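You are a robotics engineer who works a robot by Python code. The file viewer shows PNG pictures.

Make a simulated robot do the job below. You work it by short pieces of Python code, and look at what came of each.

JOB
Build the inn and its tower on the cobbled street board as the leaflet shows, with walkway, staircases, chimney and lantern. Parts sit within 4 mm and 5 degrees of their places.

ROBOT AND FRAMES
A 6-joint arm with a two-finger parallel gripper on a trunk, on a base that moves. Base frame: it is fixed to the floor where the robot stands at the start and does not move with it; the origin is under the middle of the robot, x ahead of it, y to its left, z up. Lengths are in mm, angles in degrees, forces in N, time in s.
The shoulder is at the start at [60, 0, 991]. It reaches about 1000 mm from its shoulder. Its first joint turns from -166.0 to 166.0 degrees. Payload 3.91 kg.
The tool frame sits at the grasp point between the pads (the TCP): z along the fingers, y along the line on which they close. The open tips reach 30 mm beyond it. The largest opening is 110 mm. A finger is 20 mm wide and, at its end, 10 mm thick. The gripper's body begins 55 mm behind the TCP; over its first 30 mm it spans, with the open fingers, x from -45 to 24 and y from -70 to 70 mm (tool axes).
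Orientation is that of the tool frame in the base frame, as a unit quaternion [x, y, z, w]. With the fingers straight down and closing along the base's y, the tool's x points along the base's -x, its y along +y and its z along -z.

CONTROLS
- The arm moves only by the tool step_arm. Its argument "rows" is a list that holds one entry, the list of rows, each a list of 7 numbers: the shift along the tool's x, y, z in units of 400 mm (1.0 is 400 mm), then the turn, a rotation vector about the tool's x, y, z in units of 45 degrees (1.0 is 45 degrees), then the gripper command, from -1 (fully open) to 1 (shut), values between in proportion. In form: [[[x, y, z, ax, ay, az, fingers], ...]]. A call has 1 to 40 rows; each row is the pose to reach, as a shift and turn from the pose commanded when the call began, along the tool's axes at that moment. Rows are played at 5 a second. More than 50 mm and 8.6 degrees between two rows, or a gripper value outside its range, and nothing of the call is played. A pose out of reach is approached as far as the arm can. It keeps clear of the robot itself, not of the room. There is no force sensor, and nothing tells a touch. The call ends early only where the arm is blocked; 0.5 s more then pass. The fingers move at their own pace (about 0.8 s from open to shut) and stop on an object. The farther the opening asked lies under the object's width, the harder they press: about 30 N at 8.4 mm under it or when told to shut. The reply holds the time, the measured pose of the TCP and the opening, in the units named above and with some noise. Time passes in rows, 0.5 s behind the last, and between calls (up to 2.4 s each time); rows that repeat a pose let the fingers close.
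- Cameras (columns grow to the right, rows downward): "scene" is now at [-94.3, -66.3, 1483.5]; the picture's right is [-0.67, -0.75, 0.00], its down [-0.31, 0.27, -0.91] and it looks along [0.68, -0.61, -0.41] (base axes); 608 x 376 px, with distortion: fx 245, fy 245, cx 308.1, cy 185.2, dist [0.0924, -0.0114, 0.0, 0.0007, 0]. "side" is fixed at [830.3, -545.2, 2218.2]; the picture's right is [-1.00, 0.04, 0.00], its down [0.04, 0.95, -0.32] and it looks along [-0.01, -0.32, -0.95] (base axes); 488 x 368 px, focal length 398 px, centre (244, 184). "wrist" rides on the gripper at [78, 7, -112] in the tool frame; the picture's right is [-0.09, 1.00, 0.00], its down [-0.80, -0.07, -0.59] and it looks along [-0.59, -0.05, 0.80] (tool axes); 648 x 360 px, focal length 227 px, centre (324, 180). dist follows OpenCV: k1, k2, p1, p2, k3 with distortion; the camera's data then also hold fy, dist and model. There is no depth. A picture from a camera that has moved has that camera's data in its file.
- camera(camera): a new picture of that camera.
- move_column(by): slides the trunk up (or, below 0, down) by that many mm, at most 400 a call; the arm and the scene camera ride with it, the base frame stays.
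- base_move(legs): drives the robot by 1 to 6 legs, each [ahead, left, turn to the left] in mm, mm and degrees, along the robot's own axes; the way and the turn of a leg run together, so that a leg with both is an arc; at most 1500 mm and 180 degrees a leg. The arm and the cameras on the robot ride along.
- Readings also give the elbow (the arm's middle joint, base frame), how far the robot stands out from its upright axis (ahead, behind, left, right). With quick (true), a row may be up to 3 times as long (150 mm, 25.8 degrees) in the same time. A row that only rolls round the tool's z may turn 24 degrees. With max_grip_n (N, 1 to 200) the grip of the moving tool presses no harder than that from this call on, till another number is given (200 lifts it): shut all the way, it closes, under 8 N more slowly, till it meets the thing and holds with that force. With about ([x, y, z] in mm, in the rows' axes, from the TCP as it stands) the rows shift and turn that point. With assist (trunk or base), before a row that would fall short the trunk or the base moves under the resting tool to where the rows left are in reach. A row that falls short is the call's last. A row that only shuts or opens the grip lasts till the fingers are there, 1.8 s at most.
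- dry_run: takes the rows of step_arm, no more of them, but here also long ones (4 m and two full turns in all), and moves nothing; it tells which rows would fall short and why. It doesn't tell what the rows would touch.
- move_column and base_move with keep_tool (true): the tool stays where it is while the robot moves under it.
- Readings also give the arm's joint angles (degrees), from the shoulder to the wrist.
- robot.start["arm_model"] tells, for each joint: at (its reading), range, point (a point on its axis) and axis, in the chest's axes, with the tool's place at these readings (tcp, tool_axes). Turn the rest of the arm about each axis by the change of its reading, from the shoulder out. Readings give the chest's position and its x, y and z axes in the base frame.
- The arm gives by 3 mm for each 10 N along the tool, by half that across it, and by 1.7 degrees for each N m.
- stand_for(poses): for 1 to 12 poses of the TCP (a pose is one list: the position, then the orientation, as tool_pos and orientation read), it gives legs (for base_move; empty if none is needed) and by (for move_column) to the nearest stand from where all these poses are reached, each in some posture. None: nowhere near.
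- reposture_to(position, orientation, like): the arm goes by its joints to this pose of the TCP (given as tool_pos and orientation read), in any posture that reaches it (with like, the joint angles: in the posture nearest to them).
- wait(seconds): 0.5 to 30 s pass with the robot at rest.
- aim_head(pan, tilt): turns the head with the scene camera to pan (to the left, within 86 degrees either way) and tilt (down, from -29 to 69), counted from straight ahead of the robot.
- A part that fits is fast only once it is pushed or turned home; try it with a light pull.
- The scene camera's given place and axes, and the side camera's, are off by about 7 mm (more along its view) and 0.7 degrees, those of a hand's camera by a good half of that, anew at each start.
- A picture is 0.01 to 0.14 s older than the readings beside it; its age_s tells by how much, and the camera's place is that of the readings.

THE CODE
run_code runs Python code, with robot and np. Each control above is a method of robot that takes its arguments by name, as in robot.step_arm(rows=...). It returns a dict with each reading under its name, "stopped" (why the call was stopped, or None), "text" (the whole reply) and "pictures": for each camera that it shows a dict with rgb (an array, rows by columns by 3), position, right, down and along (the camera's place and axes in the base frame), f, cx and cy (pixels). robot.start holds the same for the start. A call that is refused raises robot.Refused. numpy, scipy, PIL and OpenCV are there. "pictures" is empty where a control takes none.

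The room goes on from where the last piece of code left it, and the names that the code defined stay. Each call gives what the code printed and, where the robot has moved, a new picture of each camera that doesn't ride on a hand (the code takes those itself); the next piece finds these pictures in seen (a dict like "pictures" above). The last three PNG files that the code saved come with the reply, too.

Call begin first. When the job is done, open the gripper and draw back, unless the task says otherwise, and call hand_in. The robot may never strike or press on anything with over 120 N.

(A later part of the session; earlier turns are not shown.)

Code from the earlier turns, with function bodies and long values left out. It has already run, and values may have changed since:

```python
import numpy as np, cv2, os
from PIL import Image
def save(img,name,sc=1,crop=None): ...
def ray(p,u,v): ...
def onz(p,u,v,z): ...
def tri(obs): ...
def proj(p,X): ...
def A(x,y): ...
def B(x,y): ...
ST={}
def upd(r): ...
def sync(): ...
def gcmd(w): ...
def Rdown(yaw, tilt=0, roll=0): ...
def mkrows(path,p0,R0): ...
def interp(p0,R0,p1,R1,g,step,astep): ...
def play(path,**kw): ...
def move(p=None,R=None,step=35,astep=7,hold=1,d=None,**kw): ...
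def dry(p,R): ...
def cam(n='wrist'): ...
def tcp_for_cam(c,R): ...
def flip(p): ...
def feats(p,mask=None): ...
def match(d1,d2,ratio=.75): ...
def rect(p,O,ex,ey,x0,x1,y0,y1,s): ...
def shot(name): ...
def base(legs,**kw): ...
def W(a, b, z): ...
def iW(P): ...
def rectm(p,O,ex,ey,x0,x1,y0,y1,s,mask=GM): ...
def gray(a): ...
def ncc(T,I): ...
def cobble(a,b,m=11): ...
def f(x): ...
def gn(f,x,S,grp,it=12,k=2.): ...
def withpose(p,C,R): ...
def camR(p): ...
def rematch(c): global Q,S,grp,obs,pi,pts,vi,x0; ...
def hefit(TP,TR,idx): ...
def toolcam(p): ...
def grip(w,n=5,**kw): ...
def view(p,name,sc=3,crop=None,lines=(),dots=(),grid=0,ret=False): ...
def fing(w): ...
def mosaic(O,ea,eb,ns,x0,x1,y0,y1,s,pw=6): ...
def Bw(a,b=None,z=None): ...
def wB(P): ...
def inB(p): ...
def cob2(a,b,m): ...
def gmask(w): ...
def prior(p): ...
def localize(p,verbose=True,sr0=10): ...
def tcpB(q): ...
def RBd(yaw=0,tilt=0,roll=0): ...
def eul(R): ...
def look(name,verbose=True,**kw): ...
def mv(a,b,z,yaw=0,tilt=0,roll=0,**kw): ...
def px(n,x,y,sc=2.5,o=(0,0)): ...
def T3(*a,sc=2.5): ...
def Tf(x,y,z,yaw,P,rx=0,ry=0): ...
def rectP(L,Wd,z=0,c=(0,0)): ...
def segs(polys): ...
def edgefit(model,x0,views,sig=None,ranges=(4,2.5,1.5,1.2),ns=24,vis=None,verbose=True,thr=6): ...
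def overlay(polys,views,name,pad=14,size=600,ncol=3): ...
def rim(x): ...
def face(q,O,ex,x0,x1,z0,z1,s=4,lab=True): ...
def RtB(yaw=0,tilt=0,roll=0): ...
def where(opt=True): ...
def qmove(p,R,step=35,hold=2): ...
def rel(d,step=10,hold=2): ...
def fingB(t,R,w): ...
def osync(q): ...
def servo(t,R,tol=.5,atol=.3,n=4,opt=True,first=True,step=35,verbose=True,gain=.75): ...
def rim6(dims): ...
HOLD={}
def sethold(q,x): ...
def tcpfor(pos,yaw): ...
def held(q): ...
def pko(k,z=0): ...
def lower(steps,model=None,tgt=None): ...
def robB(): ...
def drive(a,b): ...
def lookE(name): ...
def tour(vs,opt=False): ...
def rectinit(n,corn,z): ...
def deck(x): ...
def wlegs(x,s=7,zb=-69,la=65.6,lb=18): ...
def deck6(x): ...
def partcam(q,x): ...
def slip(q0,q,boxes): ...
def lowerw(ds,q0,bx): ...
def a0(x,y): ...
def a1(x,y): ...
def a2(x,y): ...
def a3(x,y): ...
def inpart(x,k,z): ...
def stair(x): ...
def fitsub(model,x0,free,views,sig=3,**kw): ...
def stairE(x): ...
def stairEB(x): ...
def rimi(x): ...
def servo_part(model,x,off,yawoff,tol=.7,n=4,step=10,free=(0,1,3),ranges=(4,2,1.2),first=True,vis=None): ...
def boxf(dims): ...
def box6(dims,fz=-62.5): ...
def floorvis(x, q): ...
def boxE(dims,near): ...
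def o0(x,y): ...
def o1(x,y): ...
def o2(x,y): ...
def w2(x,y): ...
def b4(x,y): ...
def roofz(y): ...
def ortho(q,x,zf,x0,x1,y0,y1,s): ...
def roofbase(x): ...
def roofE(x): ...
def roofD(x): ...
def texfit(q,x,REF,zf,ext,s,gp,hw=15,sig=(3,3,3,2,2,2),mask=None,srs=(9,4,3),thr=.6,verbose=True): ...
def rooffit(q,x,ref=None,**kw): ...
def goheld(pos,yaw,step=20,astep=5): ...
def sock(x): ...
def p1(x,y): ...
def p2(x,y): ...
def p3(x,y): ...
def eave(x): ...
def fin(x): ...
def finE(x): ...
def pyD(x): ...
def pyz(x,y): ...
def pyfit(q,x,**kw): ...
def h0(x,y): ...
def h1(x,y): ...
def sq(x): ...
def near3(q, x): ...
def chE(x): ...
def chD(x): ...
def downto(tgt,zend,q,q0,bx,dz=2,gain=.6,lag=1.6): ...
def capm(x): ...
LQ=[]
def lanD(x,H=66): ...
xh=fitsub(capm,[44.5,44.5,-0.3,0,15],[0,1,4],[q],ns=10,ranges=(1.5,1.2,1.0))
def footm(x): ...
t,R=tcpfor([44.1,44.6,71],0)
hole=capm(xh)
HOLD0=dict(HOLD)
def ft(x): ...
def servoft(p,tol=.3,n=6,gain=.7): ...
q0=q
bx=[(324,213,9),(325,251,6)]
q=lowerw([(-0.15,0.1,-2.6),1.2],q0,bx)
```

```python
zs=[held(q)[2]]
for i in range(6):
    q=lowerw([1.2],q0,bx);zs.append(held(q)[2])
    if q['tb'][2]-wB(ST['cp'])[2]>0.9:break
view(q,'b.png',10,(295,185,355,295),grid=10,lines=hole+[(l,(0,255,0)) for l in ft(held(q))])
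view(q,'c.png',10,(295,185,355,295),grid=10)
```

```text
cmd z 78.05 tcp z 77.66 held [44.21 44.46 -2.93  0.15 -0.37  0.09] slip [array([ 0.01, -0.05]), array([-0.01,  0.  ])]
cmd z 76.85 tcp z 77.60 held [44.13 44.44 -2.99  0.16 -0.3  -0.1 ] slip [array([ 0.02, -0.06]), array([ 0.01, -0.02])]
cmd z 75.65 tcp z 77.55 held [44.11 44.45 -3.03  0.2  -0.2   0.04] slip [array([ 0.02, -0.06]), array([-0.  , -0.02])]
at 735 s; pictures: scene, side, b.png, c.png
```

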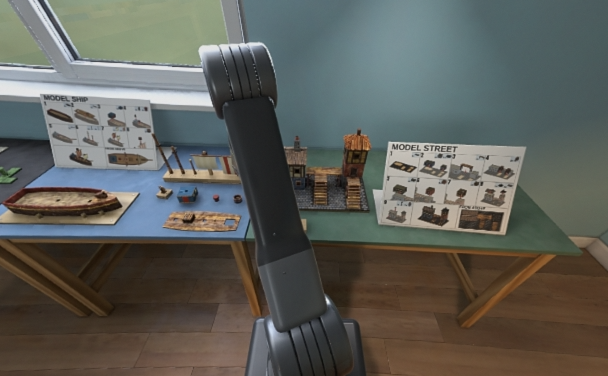

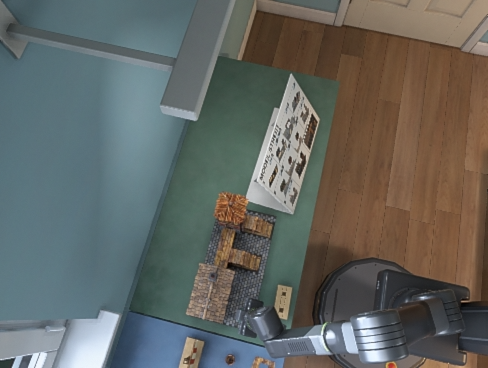

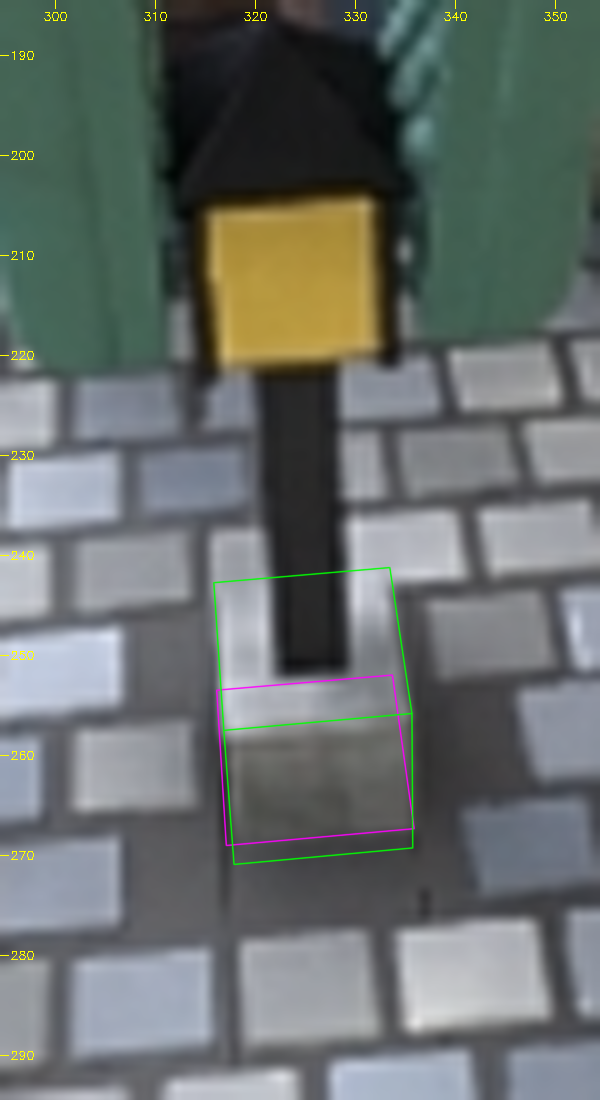

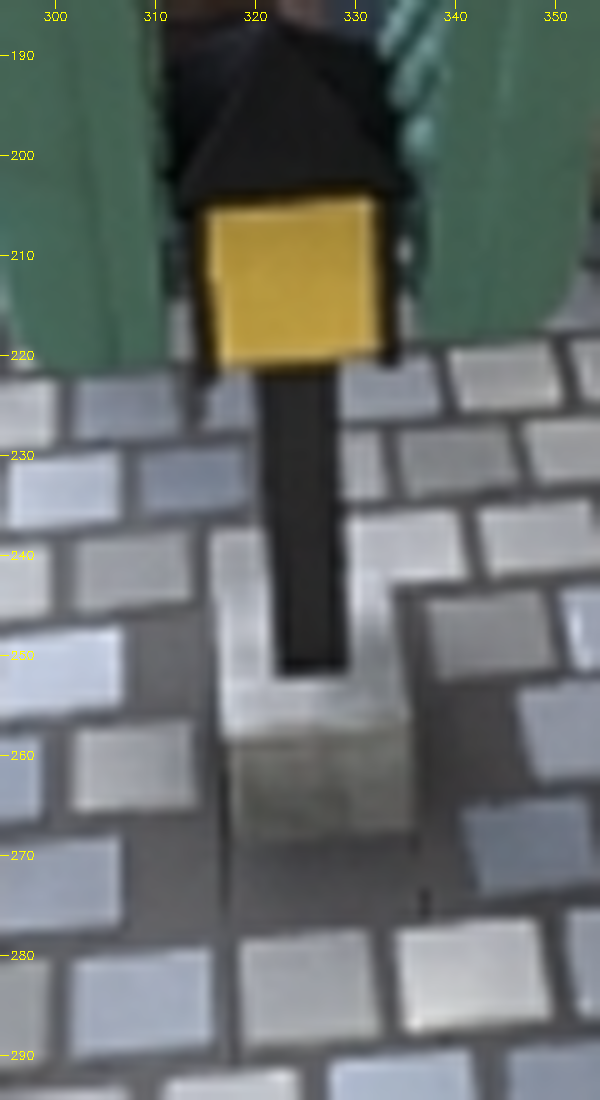

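```python
rel([0,0,1.8],step=2,hold=1)
grip(40,6)
q=look('l8');i1=view(q,'',8,(285,180,365,295),grid=10,ret=True)
rel([0,-4,30],step=8);rel([0,-10,30],step=15)
q=look('l9');view(q,'a.png',2)
u=proj(q,np.array([[44,44.5,30.]]))[0]
i2=view(q,'',8,(int(u[0])-40,int(u[1])-60,int(u[0])+40,int(u[1])+55),grid=10,ret=True)
Image.fromarray(np.hstack([i1,i2[:i1.shape[0]]]) if i2.shape[0]>=i1.shape[0] else i2).save('b.png')
```

```text
loc n 357 px 0.072 shift [-1.32  0.48  0.99  0.05 -0.07 -0.1 ]
l8 tcp [43.99 41.   75.87] [ 0.16 19.71 -0.12] w 39.8
  loc n 442 px 0.053 shift [ 0.17 -0.8   0.91  0.11 -0.04 -0.11]
l9 tcp [ 43.41  26.4  136.7 ] [ 0.15 19.76 -0.09] w 39.8
at 740 s; pictures: scene, side, a.png, b.png
```

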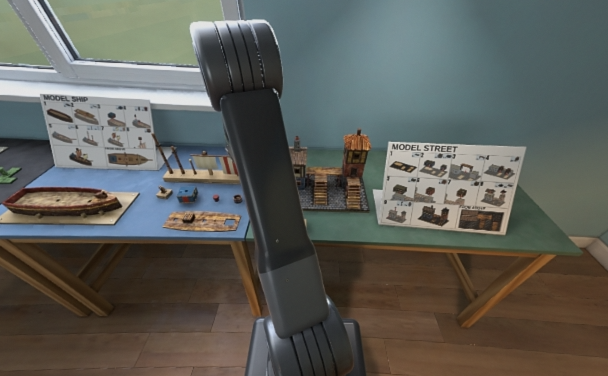

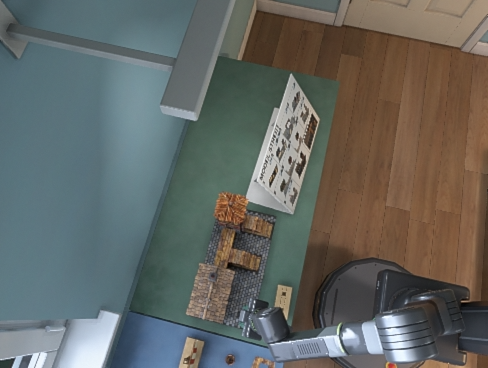

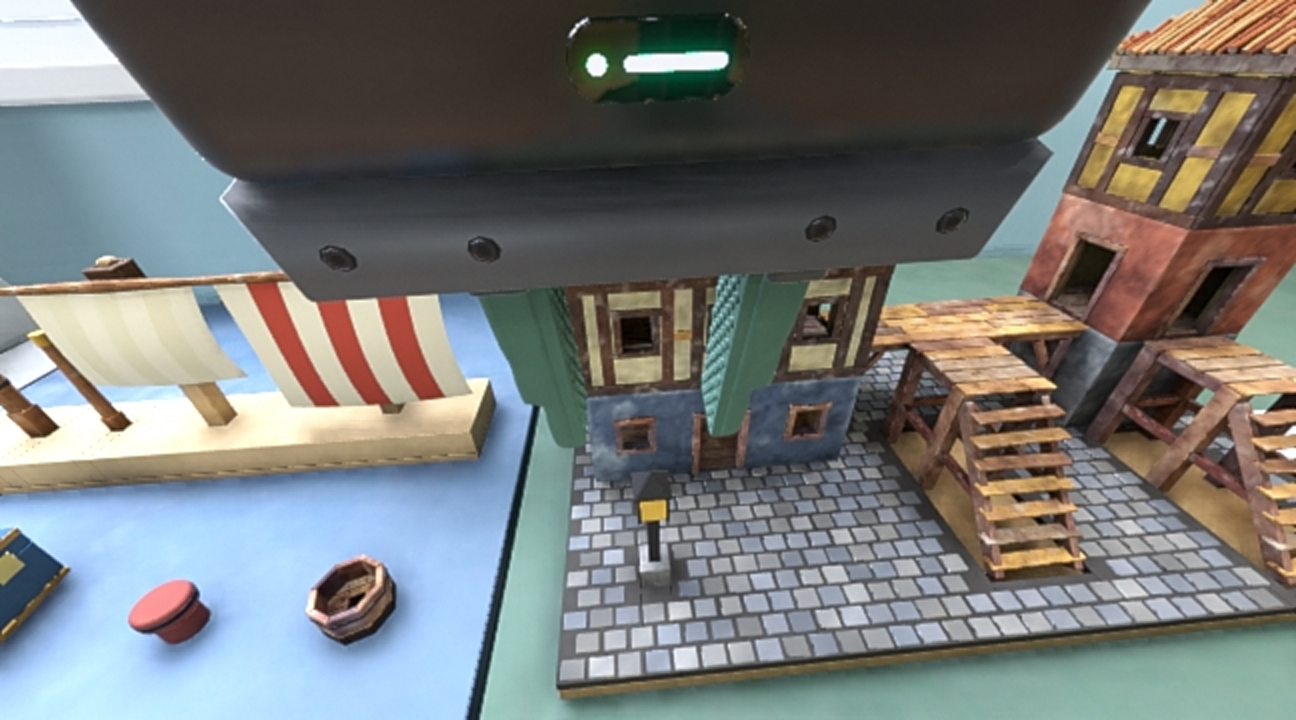

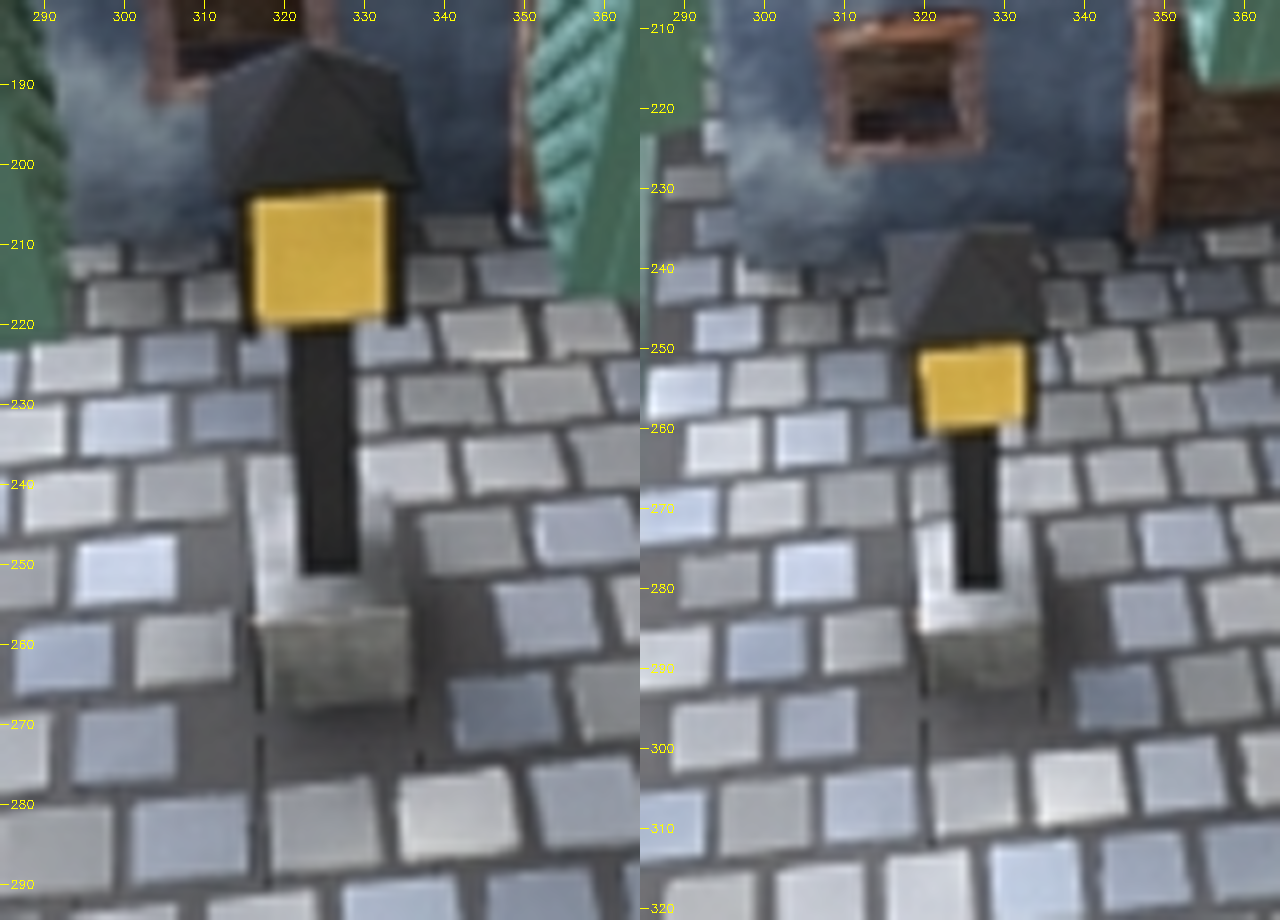

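```python
xl=edgefit(capm,[44.1,45,63,0,15.7],[Q['l8'],Q['l9']],ranges=(1.5,1.2),ns=10)
qmove(Bw(60,-30,260),RBd(0,10),step=30)
grip(110,6)
tour([('f0',(100,20,330,0,0)),('f1',(230,20,330,0,0)),('f2',(330,10,340,0,0))],opt=True)
for n,fn in zip(['f0','f1','f2'],['a.png','b.png','c.png']):view(Q[n],fn,3,(110,125,560,340))
print([k for k in Q][:200])
```

```text
fit [44.33 44.87 63.36  0.3  16.04] n [33, 39] med px 0.13
  loc n 467 px 0.04 shift [ 1.52 -0.16 -0.07 -0.05  0.11  0.01]
f0 tcp [100.11  21.94 328.42] [-0.18  0.3   0.05] w 110.1
f0 [100.11  21.94 328.42] [-15.5, 32.0, 0.0, 64.8, -0.1, 82.9, 16.2]
  loc n 513 px 0.039 shift [ 0.57 -0.72 -1.02  0.02  0.06 -0.01]
f1 tcp [227.45  20.4  329.09] [-0.2   0.38 -0.  ] w 110.1
f1 [227.45  20.4  329.09] [-2.1, 31.0, 0.0, 66.1, 0.0, 82.5, 2.8]
  loc n 520 px 0.042 shift [ 0.89  1.   -0.12 -0.05  0.1  -0.01]
f2 tcp [330.05   9.35 339.98] [-0.19  0.41  0.16] w 110.1
f2 [330.05   9.35 339.98] [9.0, 31.4, 0.0, 63.5, 0.1, 84.6, -8.3]
['B0', 'B1', 'B2', 'B3', 'B4', 'B5', 'B6', 'B7', 'B8', 'B9', 'B10', 'B11', 'B12', 'S0', 'I0', 'I1', 'I2', 'I3', 'last', 'Ig', 'Ih', 'Ip', 'Ip2', 'G0', 'G1', 'G2', 'T0', 'Tp', 'Tp2', 'W0', 'W1', 'W2', 'W3', 'Wpre', 'Wg', 'Wh', 'Wp', 'Wp2', 'Wp3', 'A0', 'A1', 'A2', 'A3', 'Apre', 'Ah', 'Ap', 'Bpre', 'Bh', 'Bp', 'Bp2', 'U0', 'U1', 'U2', 'U3', 'Uh', 'U5', 'U6', 'U7', 'Up', 'Up2', 'Up3', 'R0', 'R1', 'Rh', 'R5', 'R7', 'Rp', 'Rp2', 'Yh', 'Y7', 'Yp', 'Yp2', 'O0', 'O1', 'O2', 'O3', 'Opre', 'Og', 'Oh', 'O5', 'O7', 'Op', 'Op2', 'L1', 'L2', 'L0_-110', 'P0', 'P1', 'P2', 'P3', 'Ppre', 'Ph', 'P7', 'Pp', 'Pp2', 'H0', 'H1', 'H2', 'H3', 'Cpre', 'Ch', 'Ch2', 'c0', 'c1', 'c2', 'c3', 'c4', 'c5', 'l0', 'l1', 'l2', 'l3', 'l4', 'l5', 'l6', 'l7', 'l8', 'l9', 'f0', 'f1', 'f2']
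at 748 s; pictures: scene, side, a.png, b.png, c.png
```

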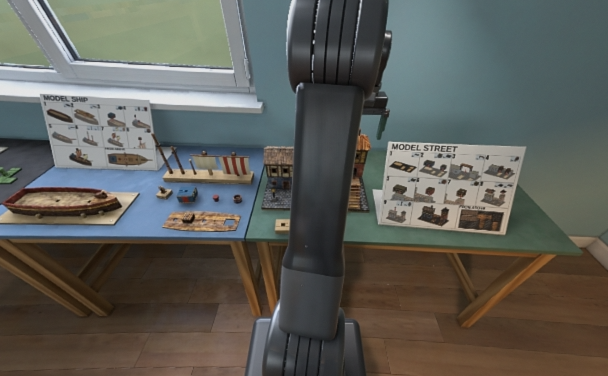

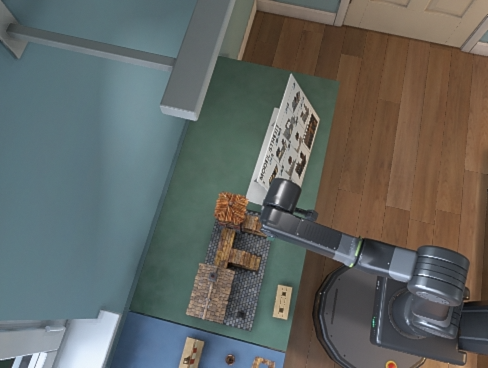

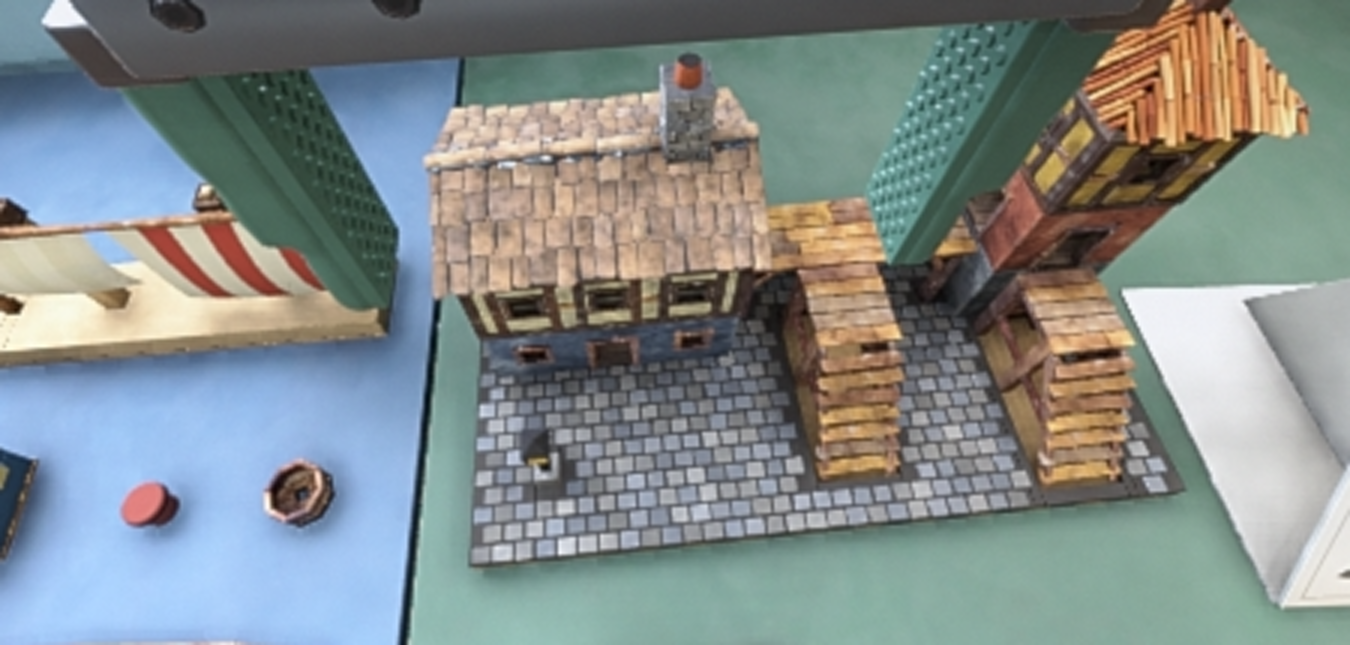

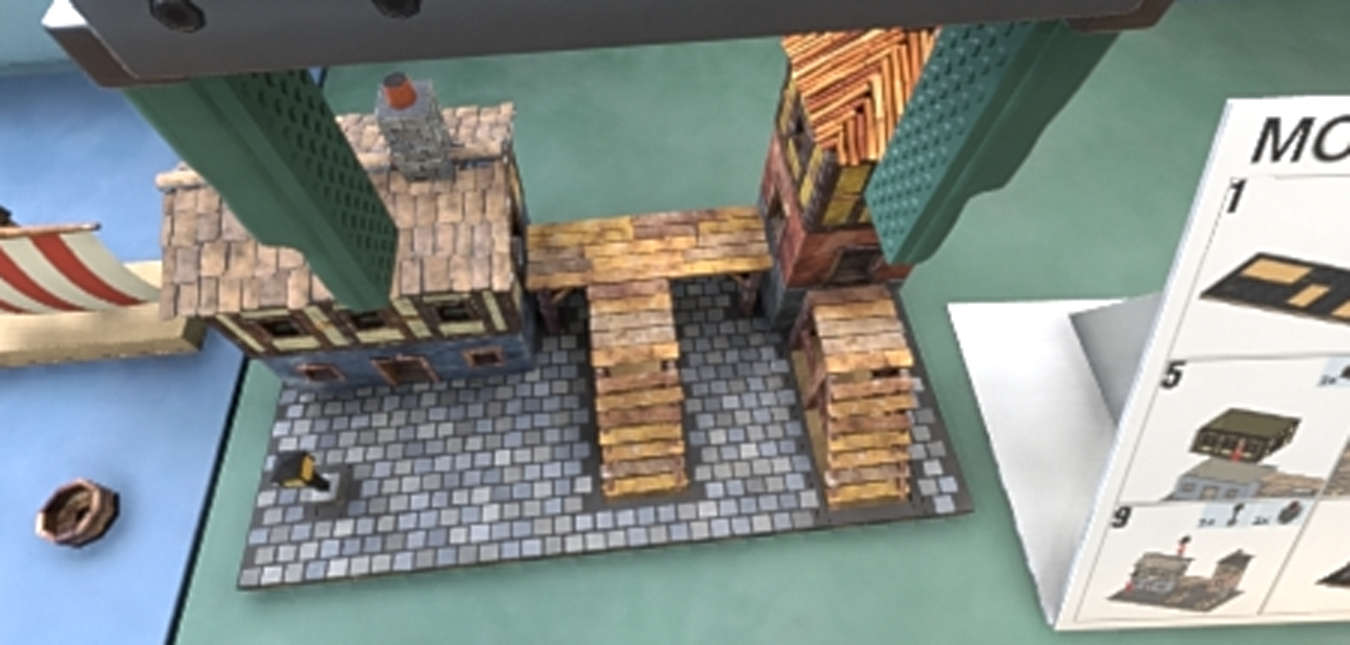

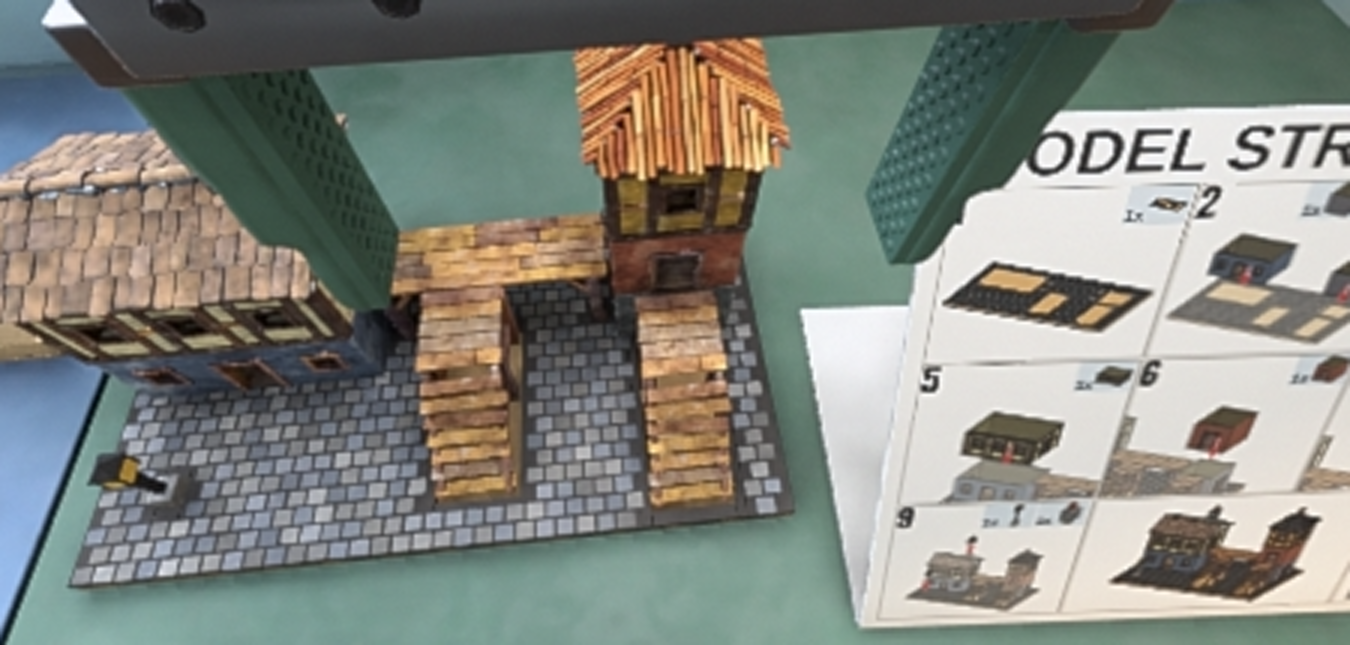

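```python
for n in ['L1','L2','L0_-110']:
    print(n,Q[n].get('tb'),Q[n]['rgb'].shape)
for v in [(330,0,270,0,25),(110,-10,250,0,25)]:
    print(dry(Bw(*v[:3]),RBd(*v[3:])))
tour([('f3',(330,0,290,0,25)),('f4',(110,-10,260,0,25))],opt=True)
view(Q['f3'],'a.png',3,(110,135,560,360));view(Q['f4'],'b.png',3,(150,135,600,360))
view(Q['L2'],'c.png',2)
```

```text
L1 None (360, 648, 3)
L2 None (360, 648, 3)
L0_-110 None (360, 648, 3)
every row is in reach
every row is in reach
  loc n 261 px 0.051 shift [ 0.6   1.4   1.2  -0.02  0.17  0.06]
f3 tcp [329.88   2.08 289.92] [-0.16 25.06  0.27] w 110.1
f3 [329.88   2.08 289.92] [10.9, 23.4, 0.0, 85.9, 6.2, 46.1, -13.5]
  loc n 409 px 0.046 shift [ 0.93  1.43 -0.34  0.01 -0.01 -0.07]
f4 tcp [110.6   -9.71 259.76] [-0.15 25.08  0.18] w 110.1
f4 [110.6   -9.71 259.76] [-18.3, 22.7, 0.0, 96.1, -12.7, 38.0, 27.5]
at 751 s; pictures: scene, side, a.png, b.png, c.png
```

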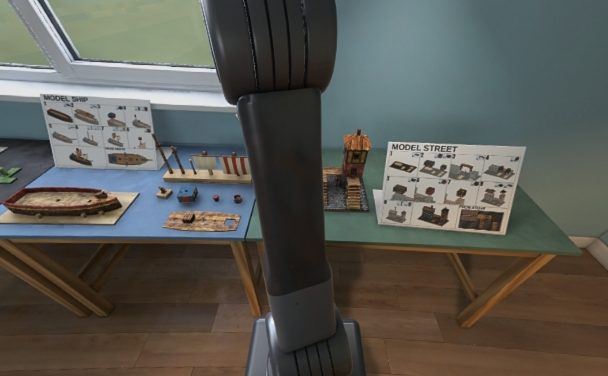

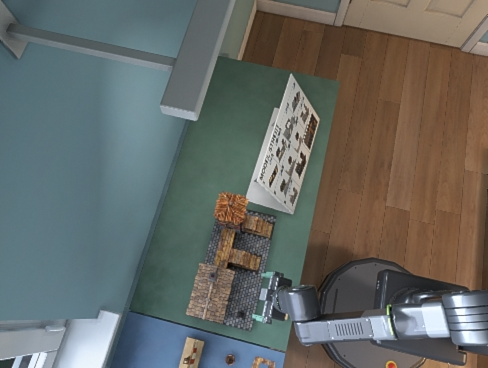

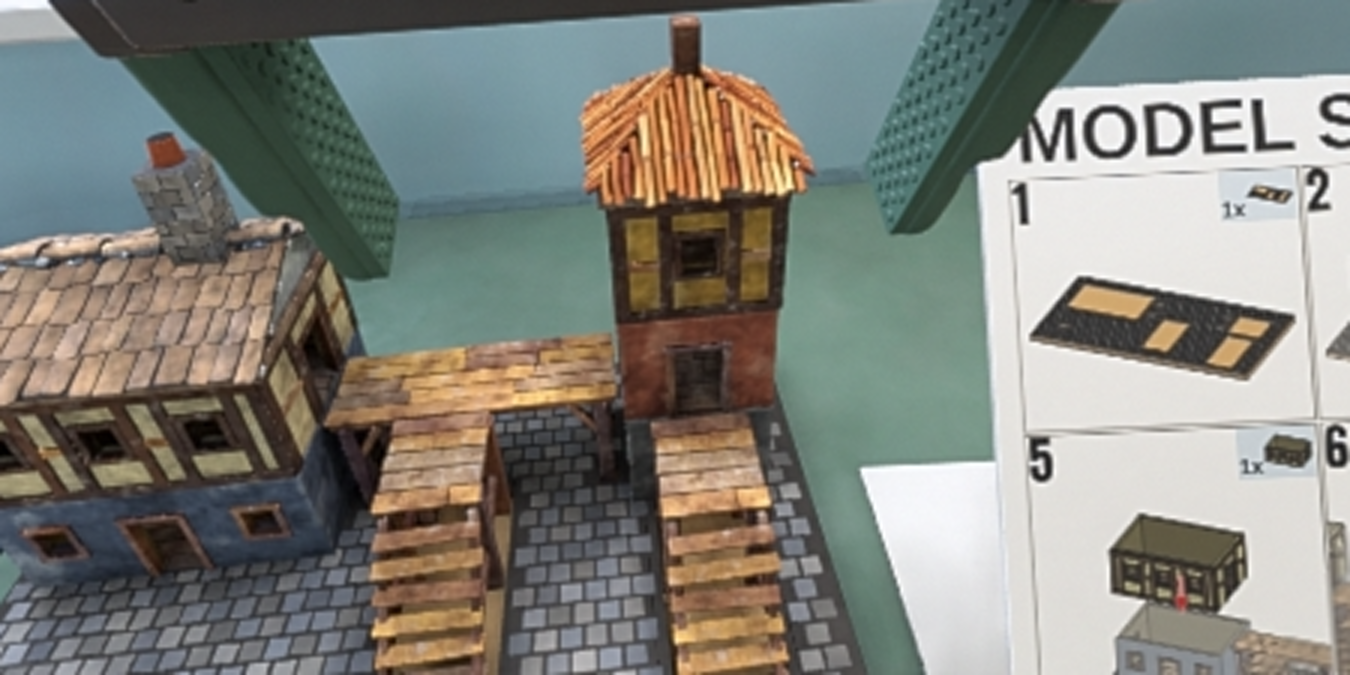

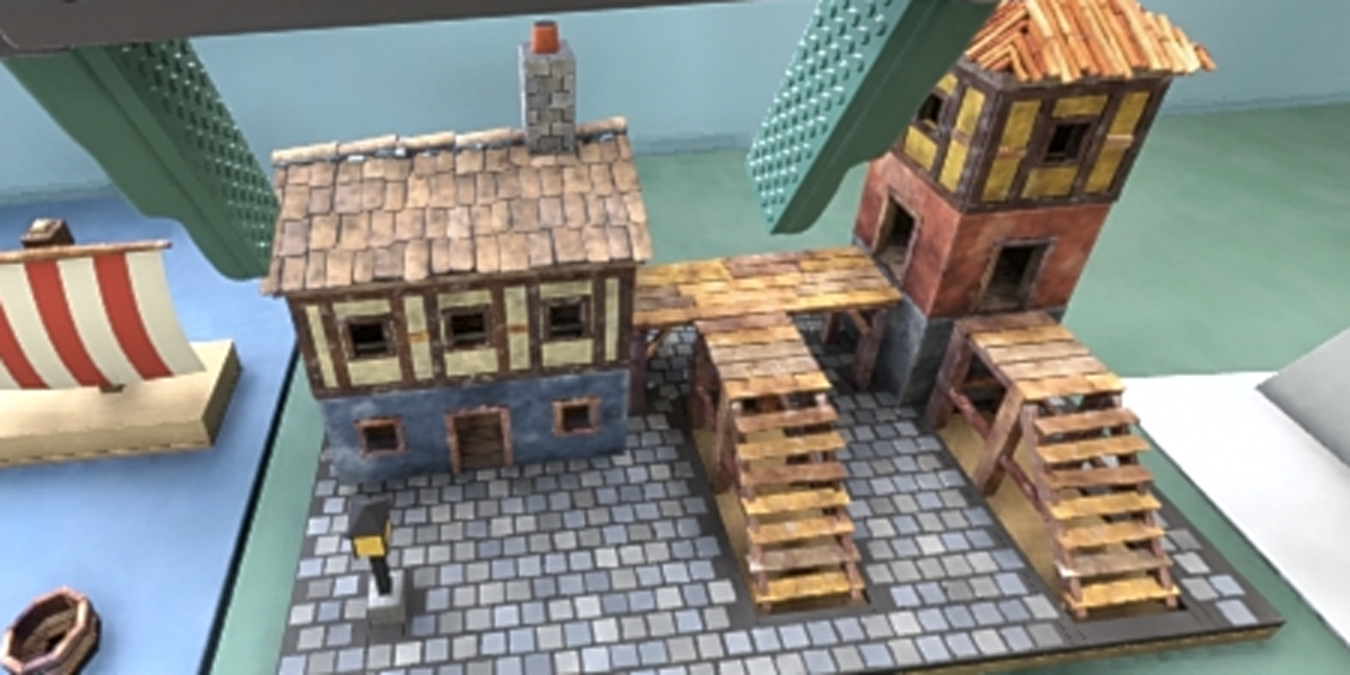

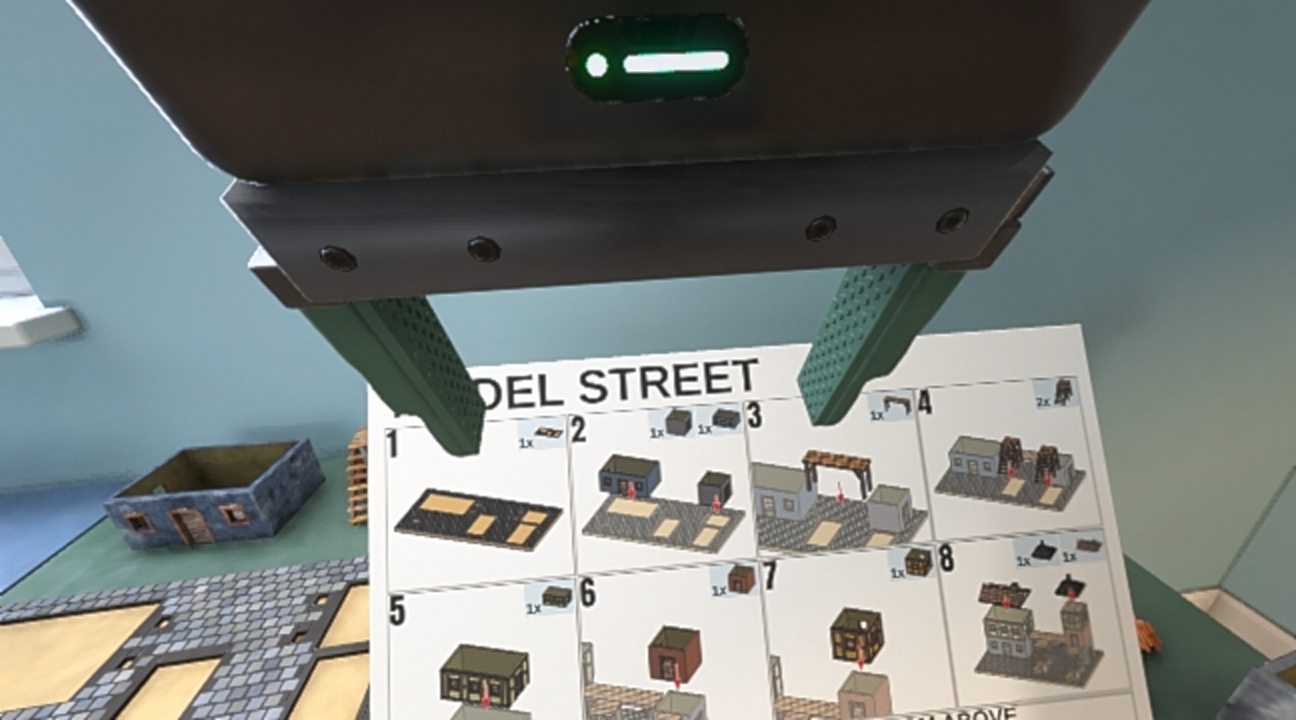

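```python
qmove(Bw(150,-90,400),RBd(0,10),step=30)
drive(186,-700)
robot.wait(seconds=3)
q=look('f5');view(q,'a.png',4,(170,135,520,320))
view(Q['L1'],'b.png',2)
p=cam('side');view(p,'c.png',4,(150,150,350,368))
print(ST['r'].get('stopped'),q['w'])
```

```text
base [93.2, -481.8, -16.0] None [563.9, -582.9, 1157.3]
robot in board frame [ 187.19 -695.42    0.14] tcp [ 153.46 -215.17  401.08]
  loc n 143 px 0.068 shift [ 0.48  0.84 -0.09 -0.05 -0.02  0.02]
f5 tcp [ 153.94 -214.42  400.9 ] [-0.22 10.36  0.08] w 110.1
None 110.1
at 758 s; pictures: scene, side, a.png, b.png, c.png
```

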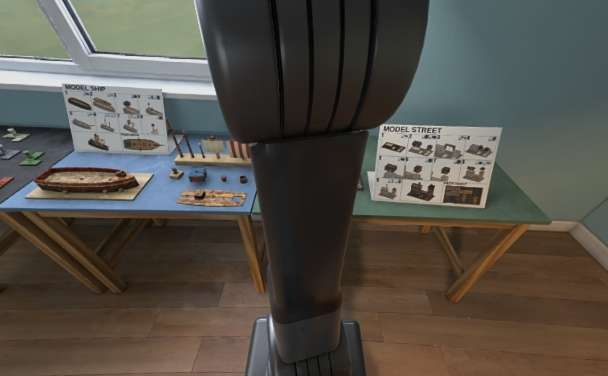

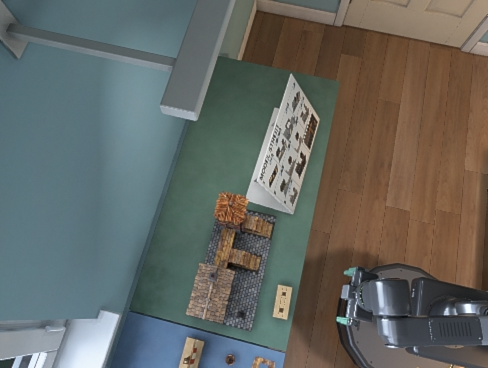

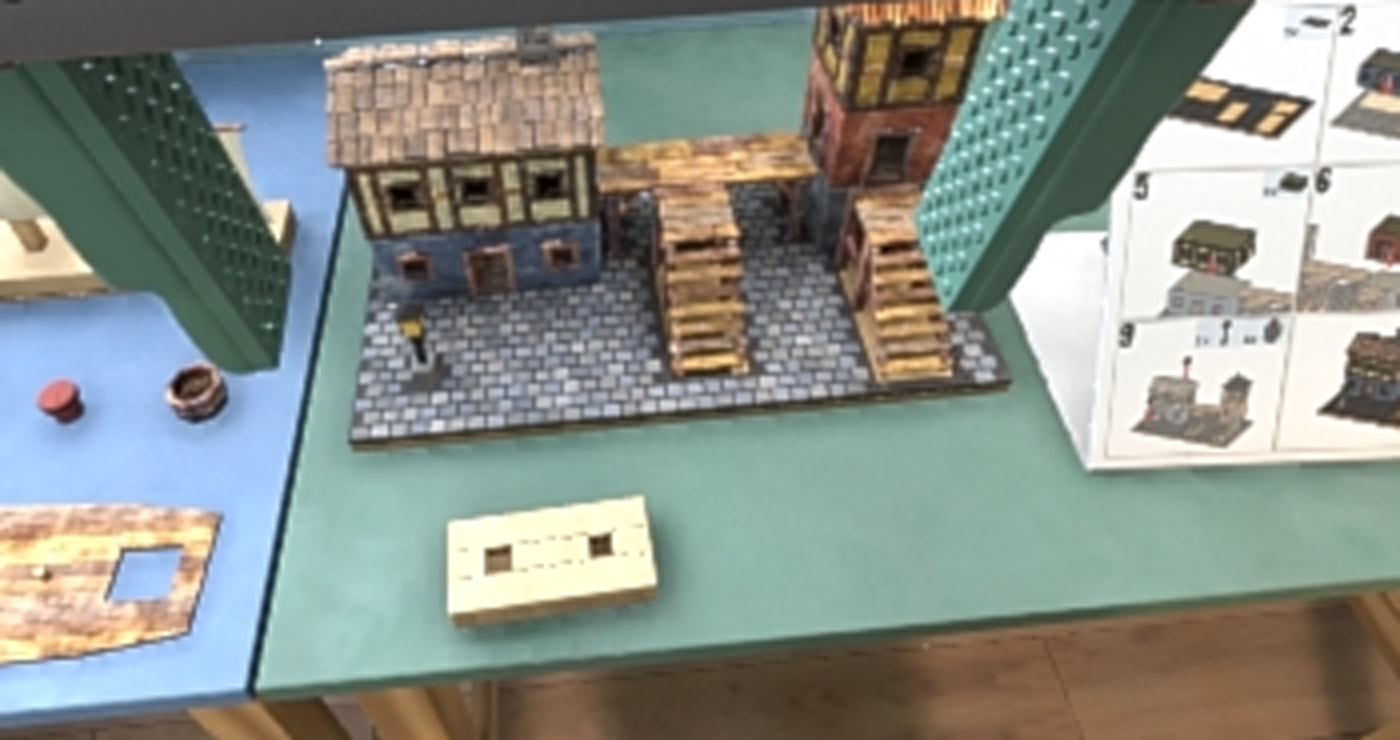

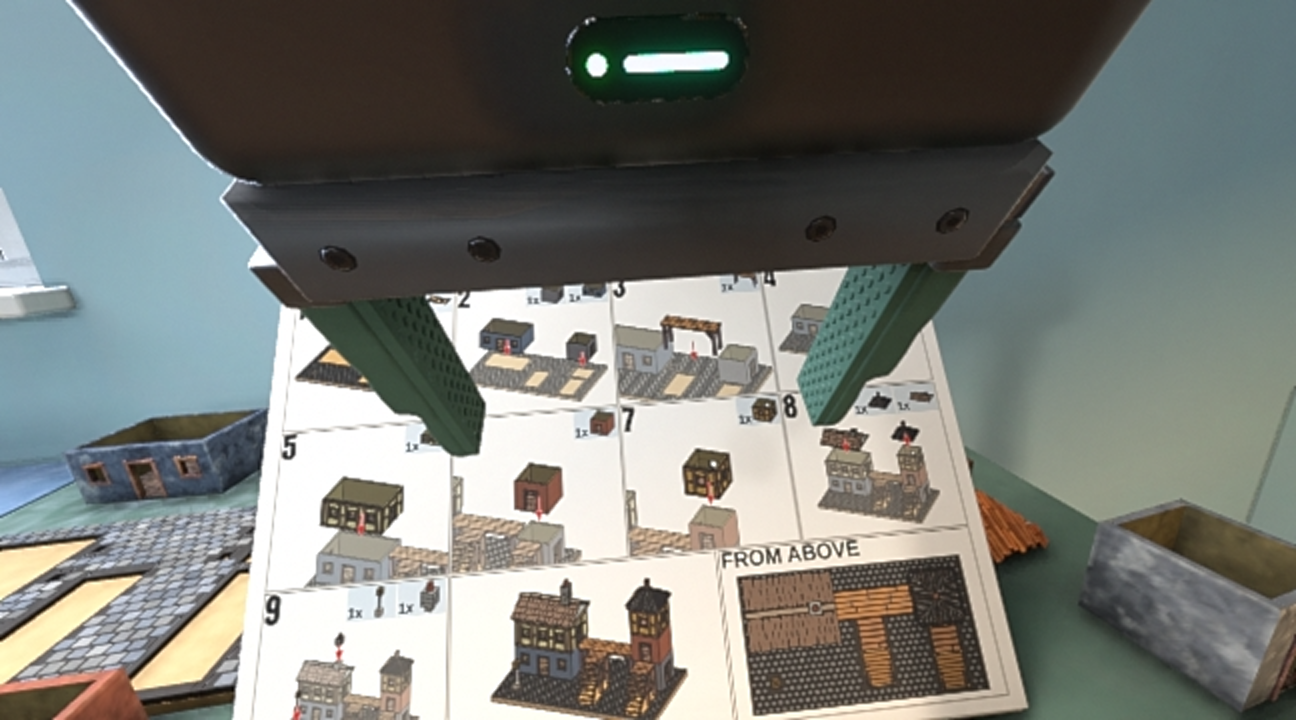

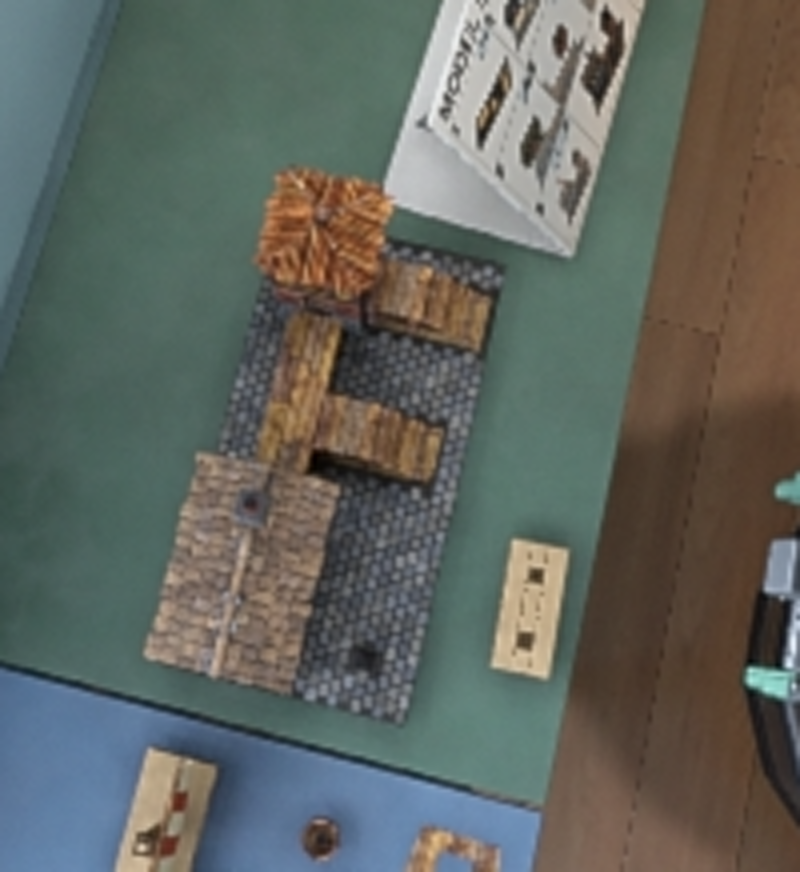

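Request:
hand_in()

```text
Handed in.
```

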